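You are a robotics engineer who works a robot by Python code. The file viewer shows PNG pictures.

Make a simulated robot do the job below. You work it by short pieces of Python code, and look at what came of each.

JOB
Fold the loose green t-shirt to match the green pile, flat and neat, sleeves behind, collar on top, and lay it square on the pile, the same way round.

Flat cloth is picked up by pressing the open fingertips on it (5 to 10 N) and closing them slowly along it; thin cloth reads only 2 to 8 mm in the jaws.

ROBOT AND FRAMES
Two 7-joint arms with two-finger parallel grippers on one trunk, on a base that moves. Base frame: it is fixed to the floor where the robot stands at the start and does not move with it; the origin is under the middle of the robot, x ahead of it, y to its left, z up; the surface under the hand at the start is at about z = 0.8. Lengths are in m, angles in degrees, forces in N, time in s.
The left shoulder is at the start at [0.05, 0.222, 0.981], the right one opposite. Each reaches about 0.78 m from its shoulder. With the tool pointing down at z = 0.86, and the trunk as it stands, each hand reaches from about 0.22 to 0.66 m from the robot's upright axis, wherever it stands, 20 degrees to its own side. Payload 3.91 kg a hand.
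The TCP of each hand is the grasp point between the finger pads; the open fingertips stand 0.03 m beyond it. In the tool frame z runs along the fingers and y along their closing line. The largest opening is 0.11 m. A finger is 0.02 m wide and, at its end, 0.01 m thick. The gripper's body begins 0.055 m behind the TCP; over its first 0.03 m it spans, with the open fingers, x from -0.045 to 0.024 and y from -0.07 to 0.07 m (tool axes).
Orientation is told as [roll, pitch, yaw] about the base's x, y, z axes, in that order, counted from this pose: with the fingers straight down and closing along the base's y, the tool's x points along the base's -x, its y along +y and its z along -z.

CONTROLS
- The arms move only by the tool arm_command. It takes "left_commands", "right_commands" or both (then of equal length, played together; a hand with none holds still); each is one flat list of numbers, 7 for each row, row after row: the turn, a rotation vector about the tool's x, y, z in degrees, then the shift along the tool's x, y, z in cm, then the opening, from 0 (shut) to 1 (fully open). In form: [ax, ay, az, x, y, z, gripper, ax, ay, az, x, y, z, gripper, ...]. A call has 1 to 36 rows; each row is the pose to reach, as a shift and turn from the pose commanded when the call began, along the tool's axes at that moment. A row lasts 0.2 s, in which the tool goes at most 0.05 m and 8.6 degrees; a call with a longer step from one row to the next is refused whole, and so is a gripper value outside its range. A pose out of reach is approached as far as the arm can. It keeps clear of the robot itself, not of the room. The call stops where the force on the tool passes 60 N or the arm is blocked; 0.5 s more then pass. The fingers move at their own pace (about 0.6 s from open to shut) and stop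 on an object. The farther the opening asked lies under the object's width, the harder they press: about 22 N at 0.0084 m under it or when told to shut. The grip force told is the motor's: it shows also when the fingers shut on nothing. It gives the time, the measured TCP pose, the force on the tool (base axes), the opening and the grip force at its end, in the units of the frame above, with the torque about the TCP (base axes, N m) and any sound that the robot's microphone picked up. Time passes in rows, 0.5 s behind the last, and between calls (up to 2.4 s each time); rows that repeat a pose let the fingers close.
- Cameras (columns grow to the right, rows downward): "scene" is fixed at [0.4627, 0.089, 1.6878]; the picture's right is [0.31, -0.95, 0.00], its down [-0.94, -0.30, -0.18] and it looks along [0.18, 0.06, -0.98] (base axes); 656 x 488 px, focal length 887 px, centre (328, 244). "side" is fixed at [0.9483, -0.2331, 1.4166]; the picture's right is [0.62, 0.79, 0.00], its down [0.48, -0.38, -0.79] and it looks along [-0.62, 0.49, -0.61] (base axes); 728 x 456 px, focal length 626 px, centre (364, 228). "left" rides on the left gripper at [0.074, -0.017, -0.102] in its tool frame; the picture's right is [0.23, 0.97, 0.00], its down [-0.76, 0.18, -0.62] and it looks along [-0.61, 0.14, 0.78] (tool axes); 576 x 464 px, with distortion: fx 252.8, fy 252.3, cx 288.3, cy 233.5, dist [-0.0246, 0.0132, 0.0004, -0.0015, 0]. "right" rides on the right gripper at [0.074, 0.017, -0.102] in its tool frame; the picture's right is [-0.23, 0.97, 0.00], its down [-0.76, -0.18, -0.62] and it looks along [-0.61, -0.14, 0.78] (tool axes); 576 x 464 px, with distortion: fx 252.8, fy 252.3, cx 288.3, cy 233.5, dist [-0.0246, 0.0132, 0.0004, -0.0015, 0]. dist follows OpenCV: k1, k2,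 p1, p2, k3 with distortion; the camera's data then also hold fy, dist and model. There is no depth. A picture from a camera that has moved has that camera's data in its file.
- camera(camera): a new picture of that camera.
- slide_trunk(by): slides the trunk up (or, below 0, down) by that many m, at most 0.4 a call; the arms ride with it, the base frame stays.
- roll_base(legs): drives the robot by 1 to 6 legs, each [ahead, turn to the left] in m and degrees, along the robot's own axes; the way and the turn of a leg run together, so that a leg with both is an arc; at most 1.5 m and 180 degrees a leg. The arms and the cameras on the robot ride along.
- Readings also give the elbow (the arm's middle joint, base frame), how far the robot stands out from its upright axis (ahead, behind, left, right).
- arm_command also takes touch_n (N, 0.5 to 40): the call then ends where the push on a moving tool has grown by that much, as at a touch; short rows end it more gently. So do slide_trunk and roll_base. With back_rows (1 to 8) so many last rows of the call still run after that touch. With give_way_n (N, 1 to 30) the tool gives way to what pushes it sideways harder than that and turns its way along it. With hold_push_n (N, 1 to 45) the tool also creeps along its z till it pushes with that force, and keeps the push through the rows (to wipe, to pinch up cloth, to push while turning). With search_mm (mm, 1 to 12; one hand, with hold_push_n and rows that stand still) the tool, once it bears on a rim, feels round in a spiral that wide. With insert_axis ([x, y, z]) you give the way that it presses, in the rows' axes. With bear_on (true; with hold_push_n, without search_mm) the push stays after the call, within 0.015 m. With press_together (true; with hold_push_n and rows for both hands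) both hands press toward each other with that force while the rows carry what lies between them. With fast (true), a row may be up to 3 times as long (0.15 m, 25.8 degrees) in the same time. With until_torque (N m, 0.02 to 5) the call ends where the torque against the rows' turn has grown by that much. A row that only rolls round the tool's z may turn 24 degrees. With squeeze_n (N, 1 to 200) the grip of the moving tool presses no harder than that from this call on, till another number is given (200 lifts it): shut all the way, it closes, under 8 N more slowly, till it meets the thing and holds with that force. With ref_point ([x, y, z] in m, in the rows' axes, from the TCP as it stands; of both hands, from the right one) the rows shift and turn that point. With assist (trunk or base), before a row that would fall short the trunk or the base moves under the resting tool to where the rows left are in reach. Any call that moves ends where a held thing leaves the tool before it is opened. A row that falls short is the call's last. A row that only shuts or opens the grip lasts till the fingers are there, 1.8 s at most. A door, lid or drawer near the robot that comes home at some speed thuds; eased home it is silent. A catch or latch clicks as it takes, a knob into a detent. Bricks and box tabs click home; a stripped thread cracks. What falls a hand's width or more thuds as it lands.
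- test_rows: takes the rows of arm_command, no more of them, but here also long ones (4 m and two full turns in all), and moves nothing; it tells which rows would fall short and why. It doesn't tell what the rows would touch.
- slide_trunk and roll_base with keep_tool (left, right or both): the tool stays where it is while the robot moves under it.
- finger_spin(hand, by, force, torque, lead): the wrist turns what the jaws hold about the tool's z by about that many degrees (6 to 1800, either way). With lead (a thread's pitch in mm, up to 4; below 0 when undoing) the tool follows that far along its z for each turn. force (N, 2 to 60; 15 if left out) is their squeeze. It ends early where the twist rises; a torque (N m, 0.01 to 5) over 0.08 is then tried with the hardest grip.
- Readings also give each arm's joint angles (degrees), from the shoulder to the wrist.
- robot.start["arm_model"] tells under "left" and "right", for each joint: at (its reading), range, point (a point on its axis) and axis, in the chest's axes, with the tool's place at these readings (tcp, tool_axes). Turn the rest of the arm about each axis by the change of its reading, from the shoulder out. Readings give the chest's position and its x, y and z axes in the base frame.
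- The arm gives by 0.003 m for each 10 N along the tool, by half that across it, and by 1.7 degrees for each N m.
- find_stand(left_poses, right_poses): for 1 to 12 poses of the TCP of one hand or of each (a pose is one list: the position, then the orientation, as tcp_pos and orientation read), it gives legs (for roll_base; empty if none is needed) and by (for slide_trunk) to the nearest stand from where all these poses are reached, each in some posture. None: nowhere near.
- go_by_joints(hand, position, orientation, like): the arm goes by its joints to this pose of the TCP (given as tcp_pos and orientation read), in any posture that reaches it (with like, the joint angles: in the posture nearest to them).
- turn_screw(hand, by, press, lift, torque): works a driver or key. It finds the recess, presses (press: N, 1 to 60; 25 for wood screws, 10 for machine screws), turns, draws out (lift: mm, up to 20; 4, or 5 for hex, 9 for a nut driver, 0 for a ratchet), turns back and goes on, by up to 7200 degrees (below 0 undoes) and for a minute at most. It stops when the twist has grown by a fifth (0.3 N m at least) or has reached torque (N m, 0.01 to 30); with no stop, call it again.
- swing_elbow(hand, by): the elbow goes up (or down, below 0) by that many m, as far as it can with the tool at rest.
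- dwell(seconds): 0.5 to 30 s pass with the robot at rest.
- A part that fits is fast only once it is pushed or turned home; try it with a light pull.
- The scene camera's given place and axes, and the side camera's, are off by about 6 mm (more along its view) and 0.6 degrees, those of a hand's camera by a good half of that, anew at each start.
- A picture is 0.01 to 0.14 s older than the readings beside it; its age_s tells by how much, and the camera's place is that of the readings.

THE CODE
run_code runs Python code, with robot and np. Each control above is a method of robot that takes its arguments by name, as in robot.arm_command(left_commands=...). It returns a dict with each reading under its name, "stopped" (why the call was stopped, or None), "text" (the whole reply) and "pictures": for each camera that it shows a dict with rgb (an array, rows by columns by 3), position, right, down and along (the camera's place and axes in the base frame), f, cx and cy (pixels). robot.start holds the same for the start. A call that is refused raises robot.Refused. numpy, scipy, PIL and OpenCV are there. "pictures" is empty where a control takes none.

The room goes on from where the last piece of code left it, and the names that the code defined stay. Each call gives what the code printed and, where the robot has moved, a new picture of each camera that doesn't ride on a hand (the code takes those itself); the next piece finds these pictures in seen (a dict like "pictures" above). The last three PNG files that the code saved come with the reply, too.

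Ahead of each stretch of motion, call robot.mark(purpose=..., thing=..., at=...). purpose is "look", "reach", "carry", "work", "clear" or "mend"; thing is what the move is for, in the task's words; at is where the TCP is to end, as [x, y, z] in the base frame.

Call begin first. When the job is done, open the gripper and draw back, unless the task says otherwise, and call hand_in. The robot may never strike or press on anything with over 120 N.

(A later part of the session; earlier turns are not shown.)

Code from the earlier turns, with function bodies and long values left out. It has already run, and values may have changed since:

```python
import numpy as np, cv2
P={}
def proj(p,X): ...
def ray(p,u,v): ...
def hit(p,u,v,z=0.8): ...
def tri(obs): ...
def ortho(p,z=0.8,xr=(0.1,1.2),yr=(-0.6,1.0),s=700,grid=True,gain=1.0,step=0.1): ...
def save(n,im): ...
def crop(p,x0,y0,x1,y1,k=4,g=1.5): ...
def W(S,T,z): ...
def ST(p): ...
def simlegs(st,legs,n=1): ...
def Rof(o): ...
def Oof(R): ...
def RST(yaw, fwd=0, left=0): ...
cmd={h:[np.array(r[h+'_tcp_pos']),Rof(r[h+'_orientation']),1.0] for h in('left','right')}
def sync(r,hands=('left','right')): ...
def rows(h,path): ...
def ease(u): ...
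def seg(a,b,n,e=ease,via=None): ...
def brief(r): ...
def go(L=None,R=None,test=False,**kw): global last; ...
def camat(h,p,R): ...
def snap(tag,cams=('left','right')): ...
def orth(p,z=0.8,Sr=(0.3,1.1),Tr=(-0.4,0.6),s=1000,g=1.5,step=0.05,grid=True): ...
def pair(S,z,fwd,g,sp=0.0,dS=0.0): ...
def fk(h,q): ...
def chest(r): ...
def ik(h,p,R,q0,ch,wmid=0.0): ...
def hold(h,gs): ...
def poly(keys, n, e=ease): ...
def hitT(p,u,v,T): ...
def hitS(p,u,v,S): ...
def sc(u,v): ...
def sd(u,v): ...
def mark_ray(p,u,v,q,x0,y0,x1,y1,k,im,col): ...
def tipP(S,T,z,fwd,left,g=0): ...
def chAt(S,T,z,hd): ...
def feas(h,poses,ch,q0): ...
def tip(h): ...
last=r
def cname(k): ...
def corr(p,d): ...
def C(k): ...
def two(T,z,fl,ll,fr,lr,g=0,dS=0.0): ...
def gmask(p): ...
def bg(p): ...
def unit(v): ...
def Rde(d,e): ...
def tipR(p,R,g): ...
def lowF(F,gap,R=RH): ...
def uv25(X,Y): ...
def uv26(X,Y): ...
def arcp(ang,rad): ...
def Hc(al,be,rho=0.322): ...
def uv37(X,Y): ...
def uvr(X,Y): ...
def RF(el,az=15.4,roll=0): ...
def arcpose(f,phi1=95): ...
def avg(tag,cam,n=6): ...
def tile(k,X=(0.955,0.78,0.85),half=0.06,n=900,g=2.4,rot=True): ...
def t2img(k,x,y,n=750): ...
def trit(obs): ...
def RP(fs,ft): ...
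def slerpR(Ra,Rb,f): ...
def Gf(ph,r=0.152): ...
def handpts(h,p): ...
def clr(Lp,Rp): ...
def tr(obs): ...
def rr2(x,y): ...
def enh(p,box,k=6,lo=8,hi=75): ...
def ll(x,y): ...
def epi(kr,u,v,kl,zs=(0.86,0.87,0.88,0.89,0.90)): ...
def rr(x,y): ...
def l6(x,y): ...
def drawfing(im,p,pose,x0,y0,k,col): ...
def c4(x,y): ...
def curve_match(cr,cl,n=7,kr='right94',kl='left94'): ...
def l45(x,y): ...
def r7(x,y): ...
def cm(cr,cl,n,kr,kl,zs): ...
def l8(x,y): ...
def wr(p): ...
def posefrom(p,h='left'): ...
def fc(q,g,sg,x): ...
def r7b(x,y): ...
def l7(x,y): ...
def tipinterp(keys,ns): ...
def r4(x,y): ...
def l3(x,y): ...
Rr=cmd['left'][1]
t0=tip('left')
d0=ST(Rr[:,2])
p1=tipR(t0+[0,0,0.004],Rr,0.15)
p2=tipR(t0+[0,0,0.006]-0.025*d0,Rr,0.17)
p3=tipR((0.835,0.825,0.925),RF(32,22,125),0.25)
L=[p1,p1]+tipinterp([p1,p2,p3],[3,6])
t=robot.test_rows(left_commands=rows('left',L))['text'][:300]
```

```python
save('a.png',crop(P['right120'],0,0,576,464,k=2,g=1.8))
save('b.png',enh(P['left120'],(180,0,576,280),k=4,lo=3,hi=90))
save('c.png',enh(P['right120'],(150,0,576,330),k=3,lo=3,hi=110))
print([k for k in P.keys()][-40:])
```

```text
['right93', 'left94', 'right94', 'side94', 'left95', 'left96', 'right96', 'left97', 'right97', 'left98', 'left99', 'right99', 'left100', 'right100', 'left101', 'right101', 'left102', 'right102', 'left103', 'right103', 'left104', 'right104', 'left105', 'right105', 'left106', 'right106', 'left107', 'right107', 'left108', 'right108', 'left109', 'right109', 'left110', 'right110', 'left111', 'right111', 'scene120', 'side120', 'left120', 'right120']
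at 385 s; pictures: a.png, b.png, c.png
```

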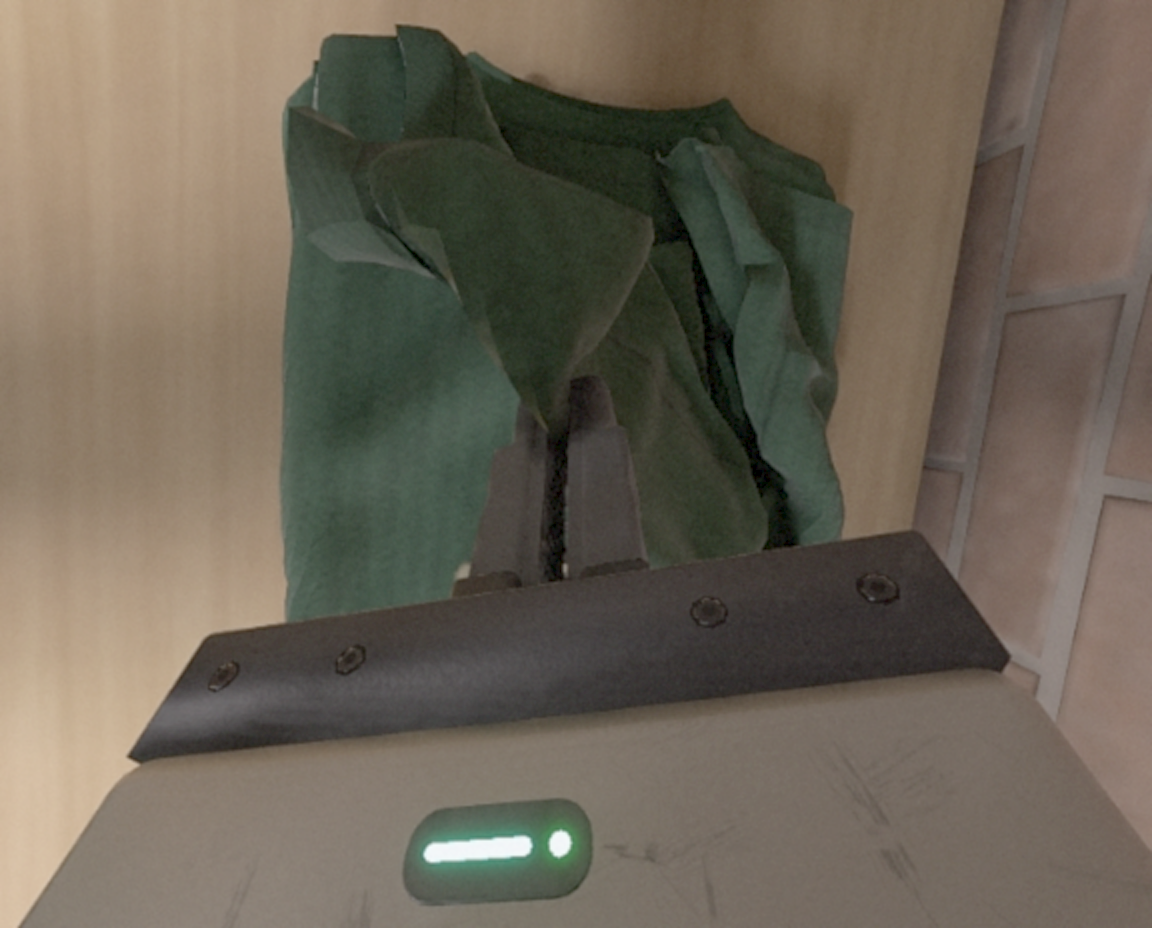

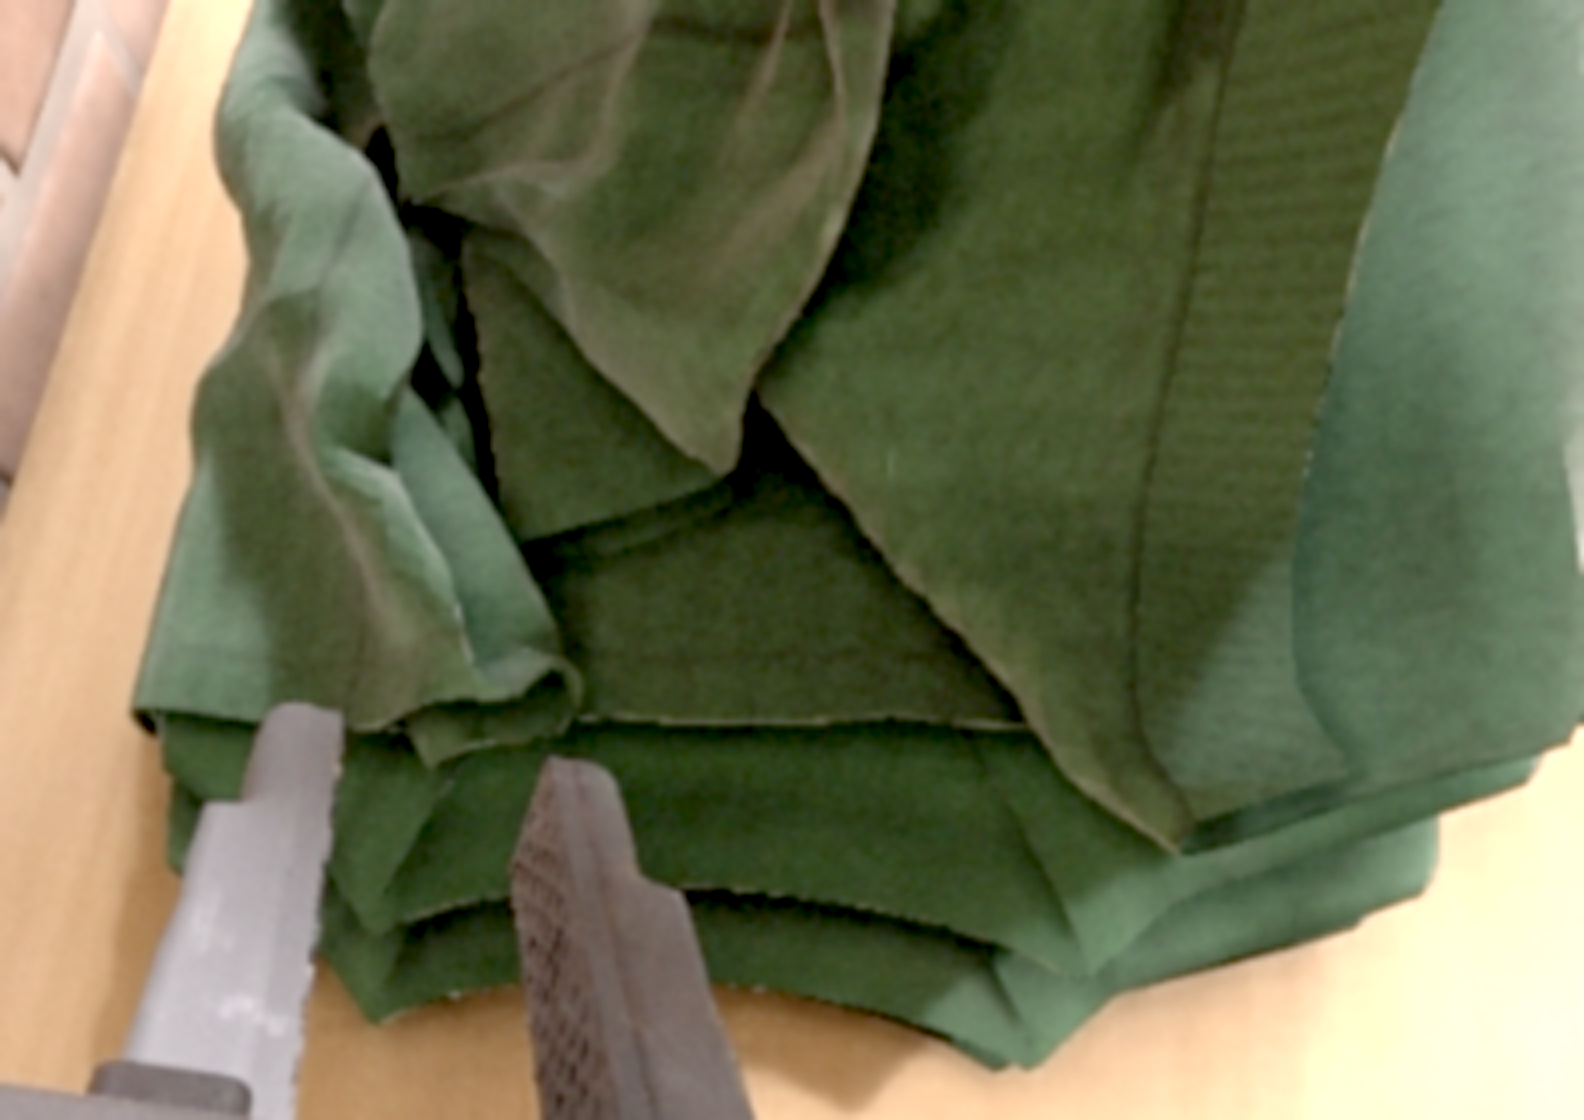

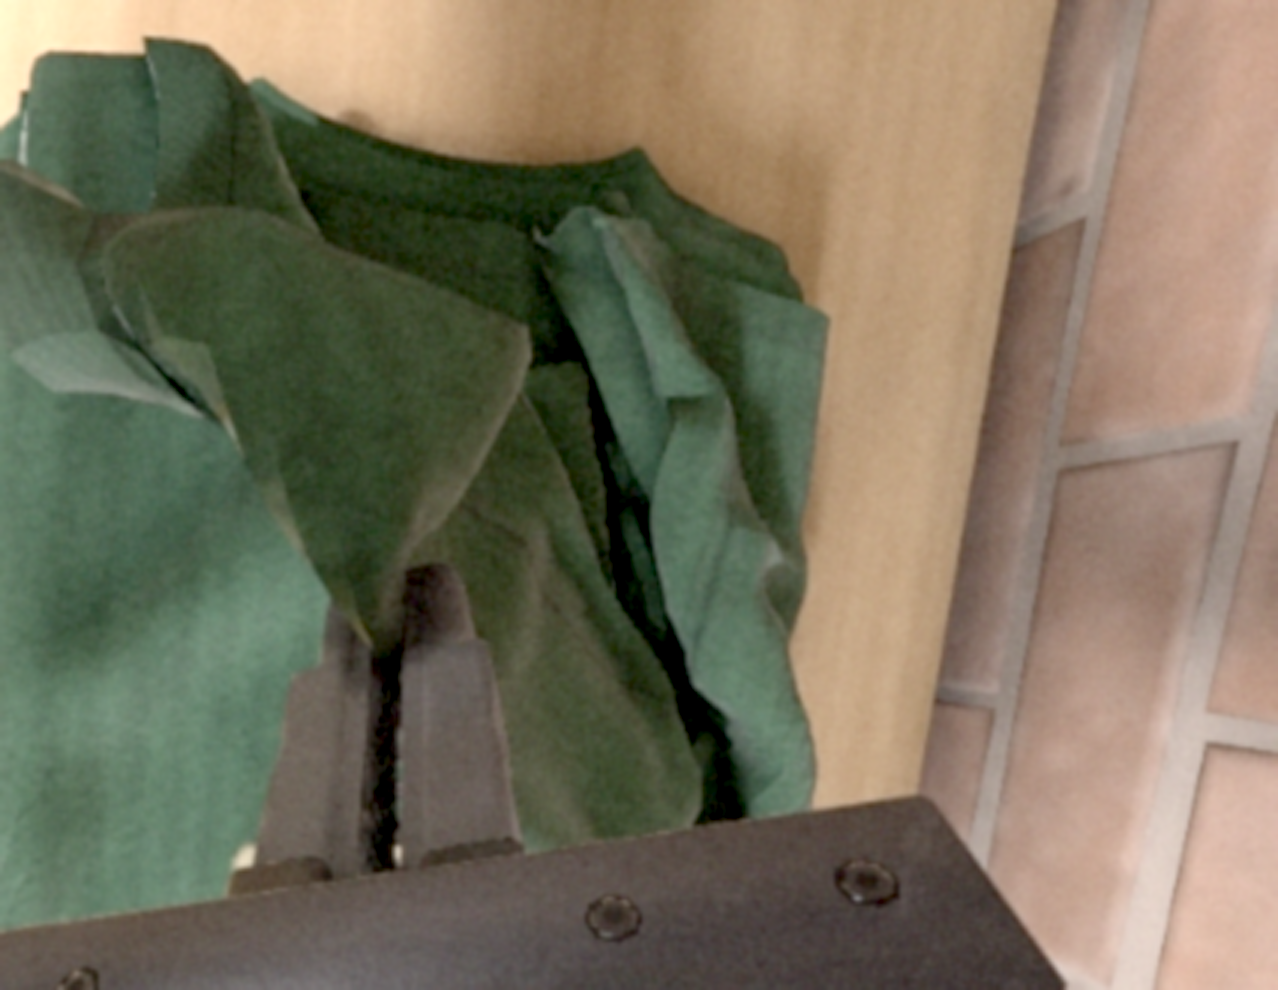

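```python
def L4(x,y): return ('left120',180+x/4,y/4)
def R3(x,y): return ('right120',150+x/3+4,y/3-5)
for name,a,b in [('notch out',(320,450),(722,395)),('notch in',(390,462),(660,398)),('peak',(290,360),(778,555)),('peak2',(290,360),(730,525)),('fold corner',(135,712),(828,318)),('hem loop',(578,690),(555,245)),('hem',(470,690),(600,222)),('sleeve tip',(730,475),(525,398)),('sleeve2 corner',(525,540),(585,365)),('belly',(400,200),(700,790)),('inner edge',(420,340),(652,520)),('inner2',(365,150),(695,690))]:
    print(name,tr([L4(*a),R3(*b)]))
print(ST(P['left120']['position']),ST(P['right120']['position']))
print(last['text'])
```

```text
notch out (array([0.8892, 0.7312, 0.8923]), [[-1.0, -0.3], [-1.0, 0.1]])
notch in (array([0.8738, 0.7303, 0.8848]), [[0.9, 0.2], [0.8, 0.0]])
peak (array([0.92  , 0.6851, 0.8777]), [[-6.2, -2.3], [-6.7, -0.1]])
peak2 (array([0.9076, 0.6937, 0.881 ]), [[1.6, 0.5], [1.6, -0.0]])
fold corner (array([0.9494, 0.7756, 0.8581]), [[-1.1, -0.2], [-1.2, 0.2]])
hem loop (array([0.8339, 0.7777, 0.87  ]), [[-4.8, -1.0], [-4.2, -0.4]])
hem (array([0.8497, 0.783 , 0.8784]), [[0.2, 0.0], [0.2, 0.0]])
sleeve tip (array([0.8163, 0.7284, 0.876 ]), [[-16.2, -4.0], [-14.0, -3.4]])
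sleeve2 corner (array([0.8487, 0.7414, 0.8713]), [[-3.2, -0.7], [-2.9, -0.2]])
belly (array([0.9188, 0.5948, 0.8475]), [[-6.3, -2.5], [-7.0, -1.2]])
inner edge (array([0.8761, 0.6922, 0.8809]), [[-0.6, -0.1], [-0.6, 0.0]])
inner2 (array([0.8967, 0.6368, 0.8874]), [[0.7, 0.2], [0.7, 0.0]])
[0.78148708 0.88256204 1.0533    ] [0.75082106 0.64749905 1.1188    ]
time_s: 384.6
left_tcp_pos: [0.7293, 0.9332, 0.9412]
left_orientation: [-42.4, 44.0, 65.3]
left_contact_force: [0.0, 3.4, 2.2]
left_wrist_torque: [-0.19, 0.21, -0.15]
left_finger_gap: 0.028
left_grasp_force: 0.0
left_joint angles: [42.1, 33.6, -0.1, 53.9, -97.1, 94.0, -115.5]
left_elbow: [0.401, 0.94, 1.009]
right_tcp_pos: [0.7024, 0.7164, 0.9932]
right_orientation: [18.9, 26.6, -58.5]
right_contact_force: [1.3, 1.1, -1.3]
right_wrist_torque: [-0.16, 0.04, 0.1]
right_finger_gap: 0.0038
right_grasp_force: 22.1
right_joint angles: [107.3, -1.1, -122.0, 71.6, -47.6, 36.5, -56.9]
right_elbow: [0.579, 0.371, 1.258]
left joints allow a turn about the tool's z of: [50.0, -290.0]
trunk travel left (down, up): [-0.421, 0.061]
robot x, y, heading: [0.215, 0.5243, 7.3]
stands out: [0.6, 0.29, 0.54, 0.29]
chest position: [0.2196, 0.5272, 1.1793]
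chest axes: [[0.9922, 0.1245, 0.0001], [-0.1245, 0.9922, 0.0], [-0.0001, 0.0, 1.0]]
stops so far: 1
at 385 s; pictures: none, as the robot has not moved
```

```python
ks=[k for k in P.keys() if (k.startswith('right') or k.startswith('left')) and k[-2:].isdigit()]
ks=[k for k in ks if int(''.join(c for c in k if c.isdigit()))>=78]
print(ks)
def sheet(keys,cols=4,k=0.85,box=(0,0,576,330)):
    ims=[]
    for kk in keys:
        im=crop(P[kk],*box,k=k,g=1.8).copy(); cv2.putText(im,kk,(4,16),0,0.6,(255,255,0),2); ims.append(im)
    while len(ims)%cols: ims.append(np.zeros_like(ims[0]))
    return np.vstack([np.hstack(ims[i:i+cols]) for i in range(0,len(ims),cols)])
rk=[k for k in ks if k.startswith('right')]
lk=[k for k in ks if k.startswith('left')]
save('a.png',sheet(rk[:20]))
save('b.png',sheet(lk[:20]))
```

```text
['left78', 'right78', 'left79', 'right79', 'left80', 'right80', 'left81', 'right81', 'left82', 'right82', 'left83', 'right83', 'left84', 'right84', 'left85', 'right85', 'left86', 'right86', 'left87', 'right87', 'left88', 'right88', 'left89', 'right89', 'left90', 'right90', 'left91', 'right91', 'left92', 'right92', 'left93', 'right93', 'left94', 'right94', 'left95', 'left96', 'right96', 'left97', 'right97', 'left98', 'left99', 'right99', 'left100', 'right100', 'left101', 'right101', 'left102', 'right102', 'left103', 'right103', 'left104', 'right104', 'left105', 'right105', 'left106', 'right106', 'left107', 'right107', 'left108', 'right108', 'left109', 'right109', 'left110', 'right110', 'left111', 'right111', 'left120', 'right120']
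at 385 s; pictures: a.png, b.png
```

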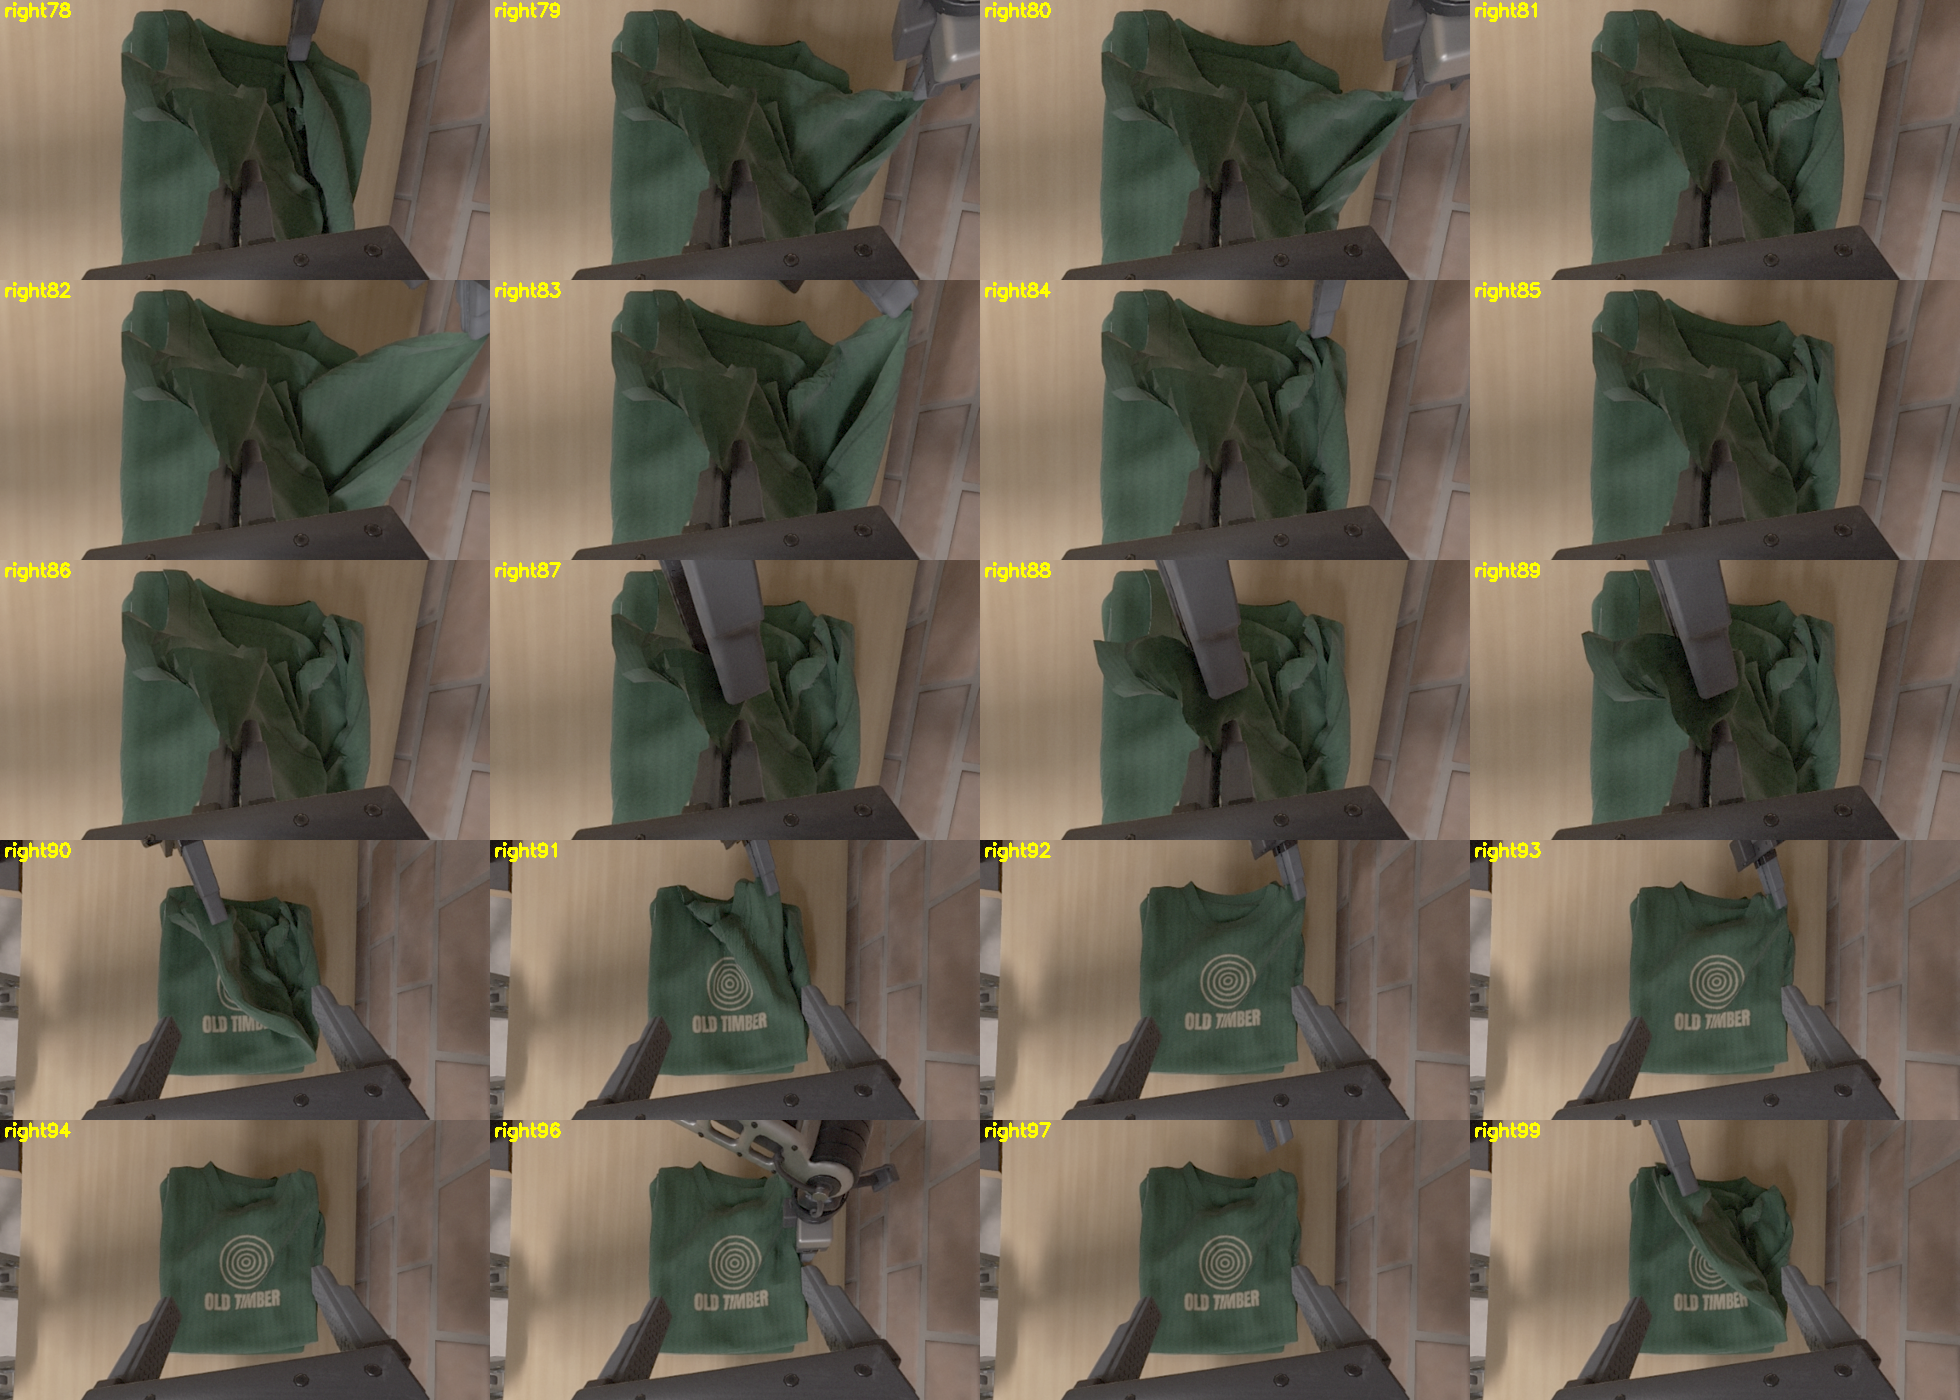

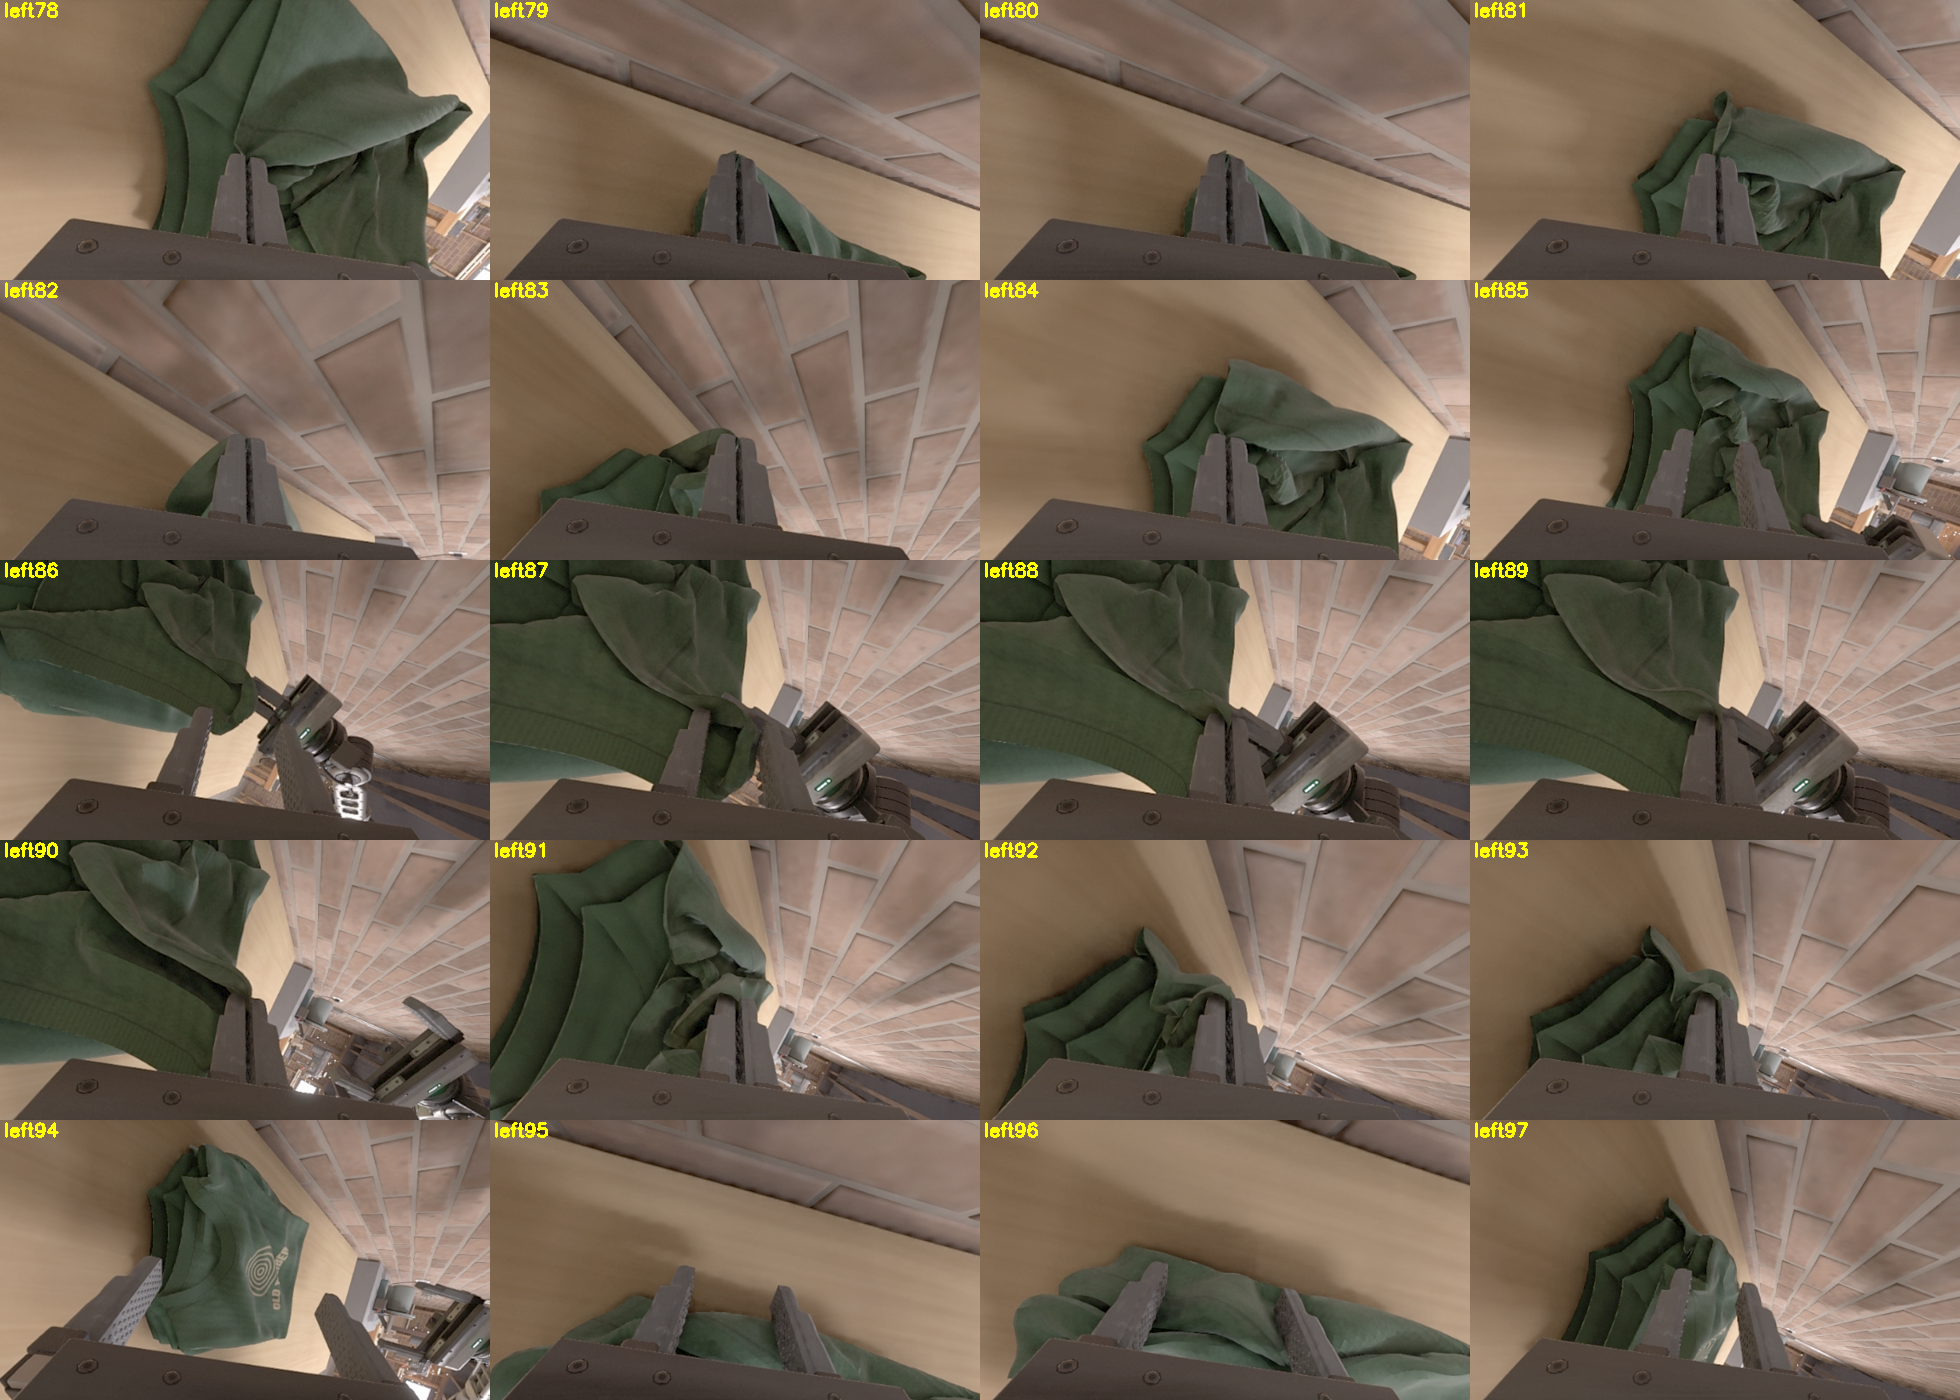

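```python
for k in ['left90','left91','left92','left93']:
    p=P[k]; print(k, np.round(ST(p['position']),3))
save('a.png',np.hstack([enh(P[k],(180,40,420,300),k=2.7,lo=3,hi=110) for k in ['right90','right91','right92']]))
save('b.png',np.hstack([enh(P[k],(60,0,380,260),k=3,lo=3,hi=110) for k in ['left91','left92']]))
save('c.png',np.hstack([enh(P[k],(140,0,460,310),k=3,lo=3,hi=110) for k in ['right86','right120']]))
```

```text
left90 [0.78  0.822 1.045]
left91 [0.862 0.918 0.97 ]
left92 [0.928 0.932 0.949]
left93 [0.921 0.931 0.922]
at 385 s; pictures: a.png, b.png, c.png
```

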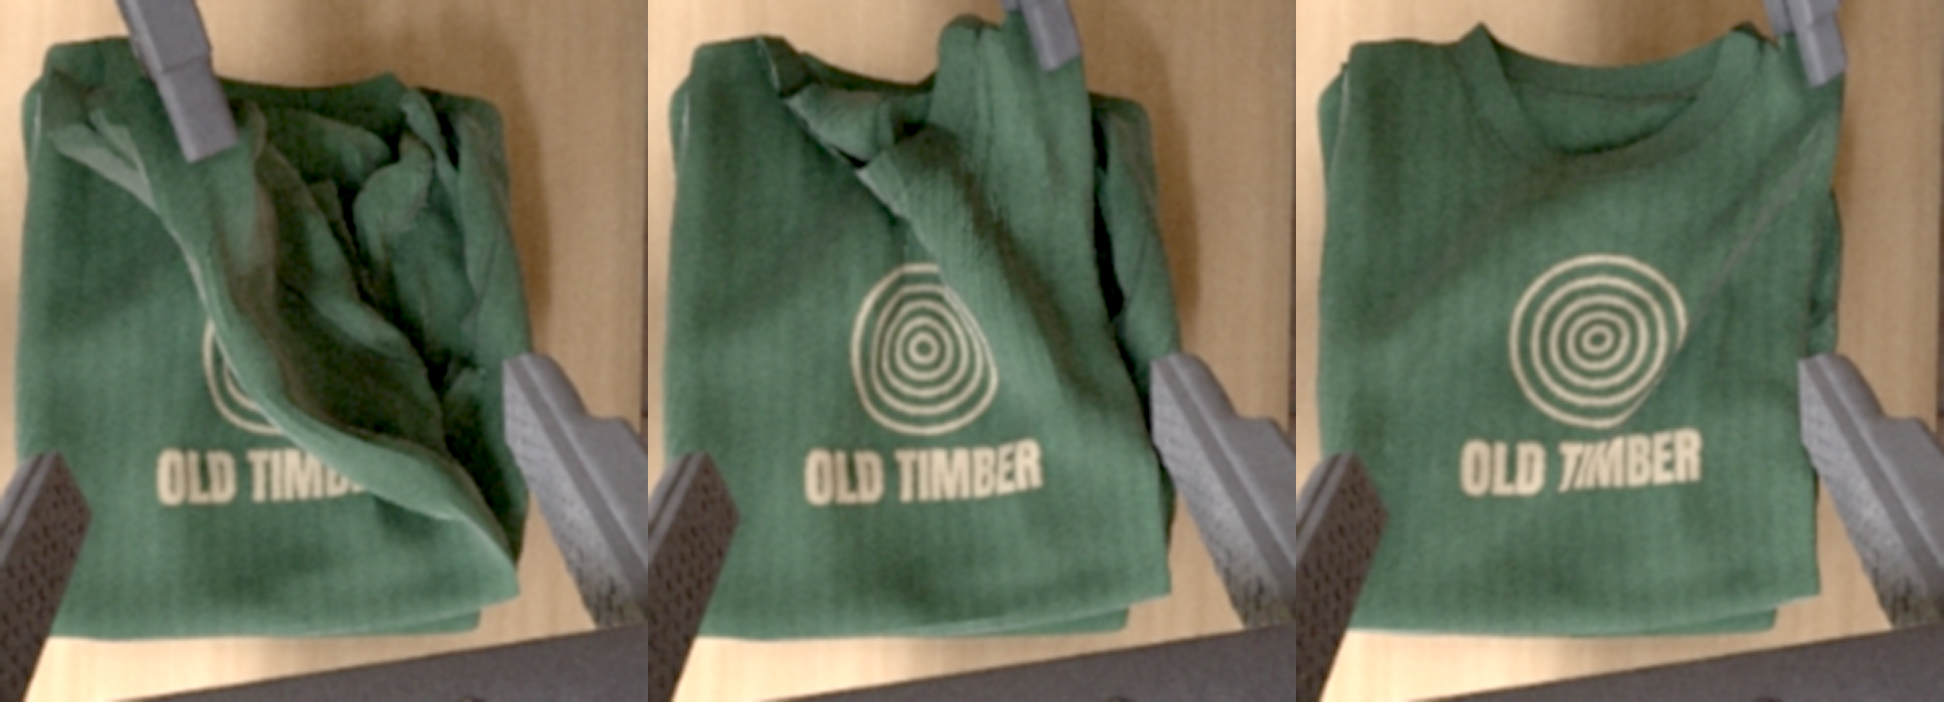

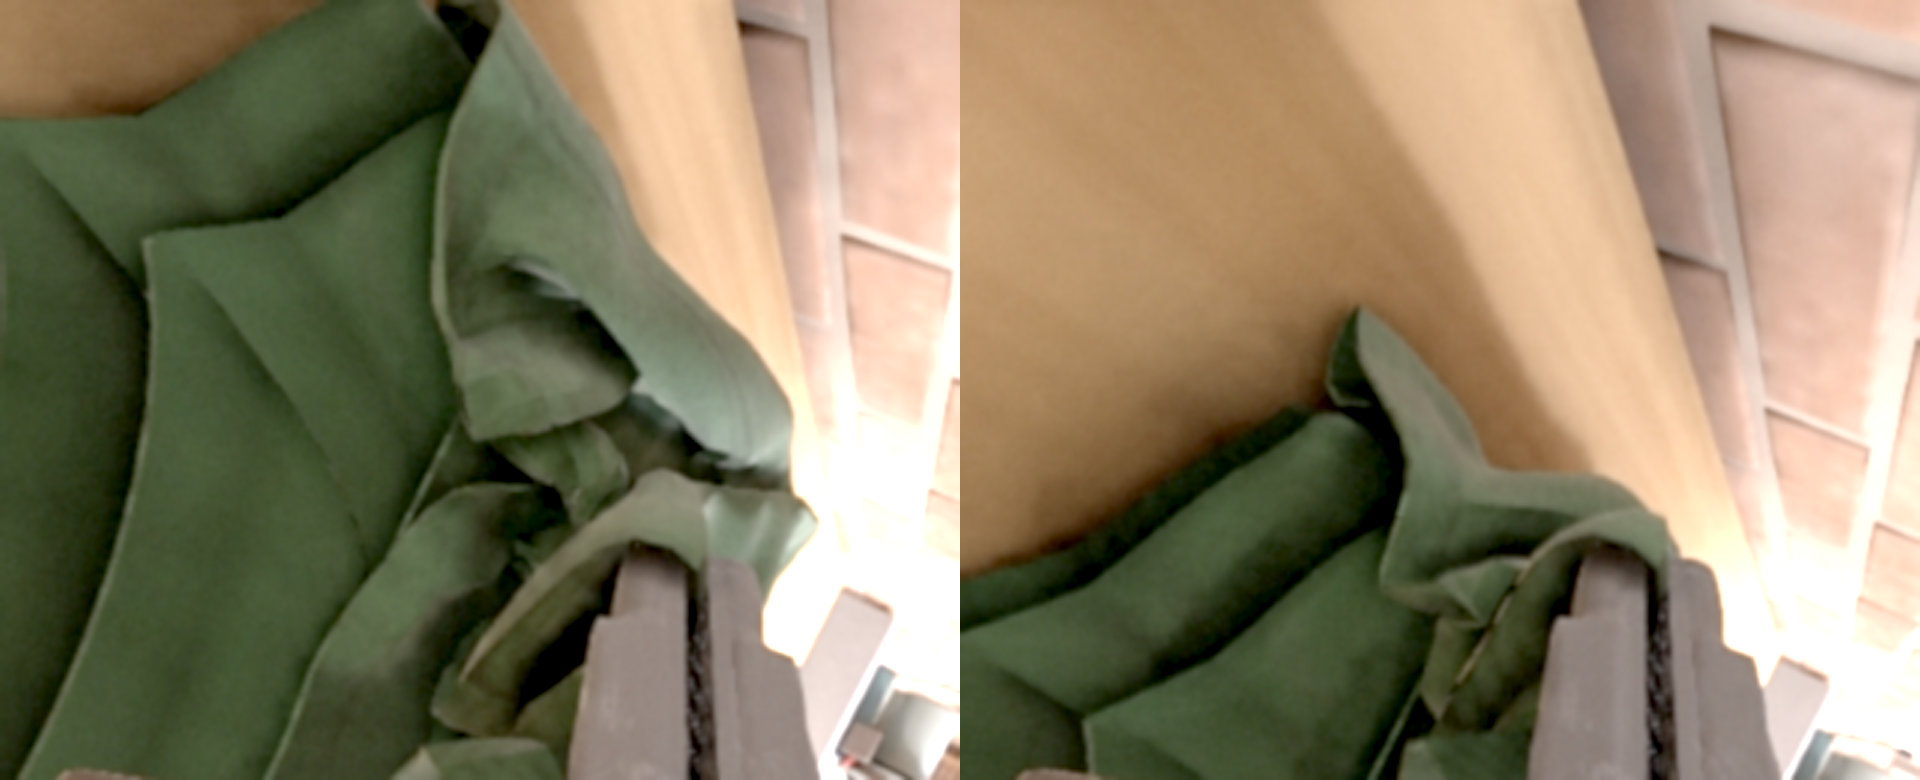

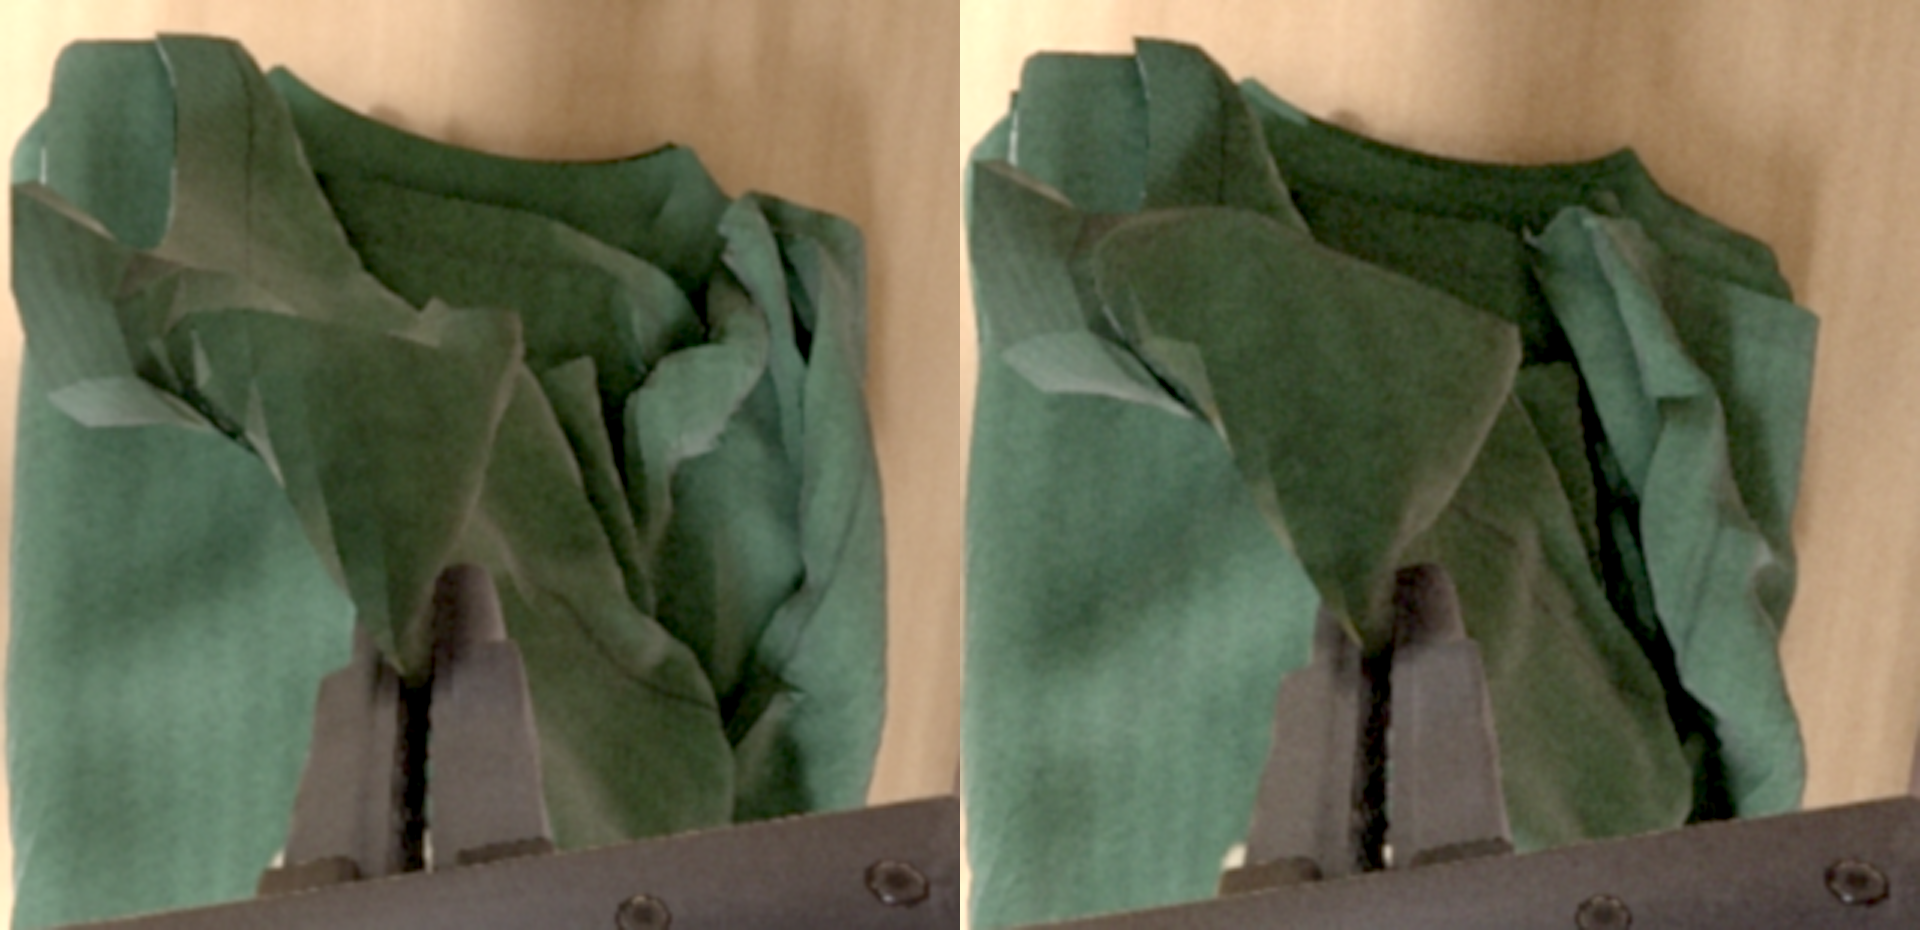

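```python
k0=cmd['left']
k1=tipR((0.805,0.83,0.975),RF(30,25,80),0.28)
k2=tipR((0.735,0.765,1.045),RF(28,30,0),0.32)
L=tipinterp([k0,k1,k2],[6,11])
print([wr(p) for p in L])
print(clr(L,[cmd['right']]*len(L)))
print([round(float(ST(handpts('left',p))[:,2].min()),3) for p in L] if ST(handpts('left',L[0])).ndim==2 else '')
t=robot.test_rows(left_commands=rows('left',L))['text']; print(t)
if t.startswith('every'):
    robot.mark(purpose='mend',thing="t-shirt's far shoulder",at=[float(x) for x in L[-1][0]])
    r=go(L=L)
    for c in ['left','right']: avg('121',c,4)
    save('a.png',enh(P['left121'],(0,0,400,330),k=4,lo=3,hi=110))
    save('b.png',enh(P['right121'],(120,0,460,310),k=4,lo=3,hi=110))
```

```text
[0.528, 0.521, 0.515, 0.508, 0.502, 0.495, 0.485, 0.475, 0.465, 0.454, 0.443, 0.433, 0.422, 0.411, 0.4, 0.389, 0.379]
[0.161, 0.156, 0.153, 0.151, 0.15, 0.15, 0.144, 0.14, 0.137, 0.134, 0.131, 0.13, 0.124, 0.117, 0.11, 0.101, 0.093]
Traceback (most recent call last):
  File "code214", line 8, in <module>
    print([round(float(ST(handpts('left',p))[:,2].min()),3) for p in L] if ST(handpts('left',L[0])).ndim==2 else '')
                                                                           ~~^^^^^^^^^^^^^^^^^^^^^^
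  File "code5", line 6, in ST
    def ST(p): return RT.T@np.asarray(p,float)
                      ~~~~^~~~~~~~~~~~~~~~~~~~
ValueError: matmul: Input operand 1 has a mismatch in its core dimension 0, with gufunc signature (n?,k),(k,m?)->(n?,m?) (size 168 is different from 3)
at 385 s; pictures: none, as the robot has not moved
```

```python
print([round(float(handpts('left',p)[:,2].min()),3) for p in L])
t=robot.test_rows(left_commands=rows('left',L))['text']; print(t)
if t.startswith('every'):
    robot.mark(purpose='mend',thing="t-shirt's far shoulder",at=[float(x) for x in L[-1][0]])
    r=go(L=L)
    for c in ['left','right']: avg('121',c,4)
    save('a.png',enh(P['left121'],(0,0,400,330),k=4,lo=3,hi=110))
    save('b.png',enh(P['right121'],(120,0,460,310),k=4,lo=3,hi=110))
```

```text
[0.916, 0.926, 0.937, 0.948, 0.957, 0.962, 0.966, 0.968, 0.969, 0.972, 0.975, 0.98, 0.986, 0.993, 1.002, 1.012, 1.019]
every row is in reach
t 388.4 stopped None
  left ST [0.722  0.7876 1.059 ] o [61.8, 0.1, -143.6] F [-1.   1.3  2. ] gap 0.0339 gf 0.1 q [21.9, 31.2, 18.9, 107.2, -94.6, 97.5, 48.8] elb [0.43  0.885 0.953]
  right ST [0.7758 0.6363 0.9932] o [18.9, 26.6, -58.5] F [ 1.7  0.9 -1.3] gap 0.0038 gf 22.0 q [107.3, -1.1, -122.0, 71.6, -47.6, 36.5, -56.9] elb [0.616 0.306 1.258]
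  chest [0.275 0.5   1.179] [0.215, 0.5243, 7.2]
at 388 s; pictures: scene, side, a.png, b.png
```

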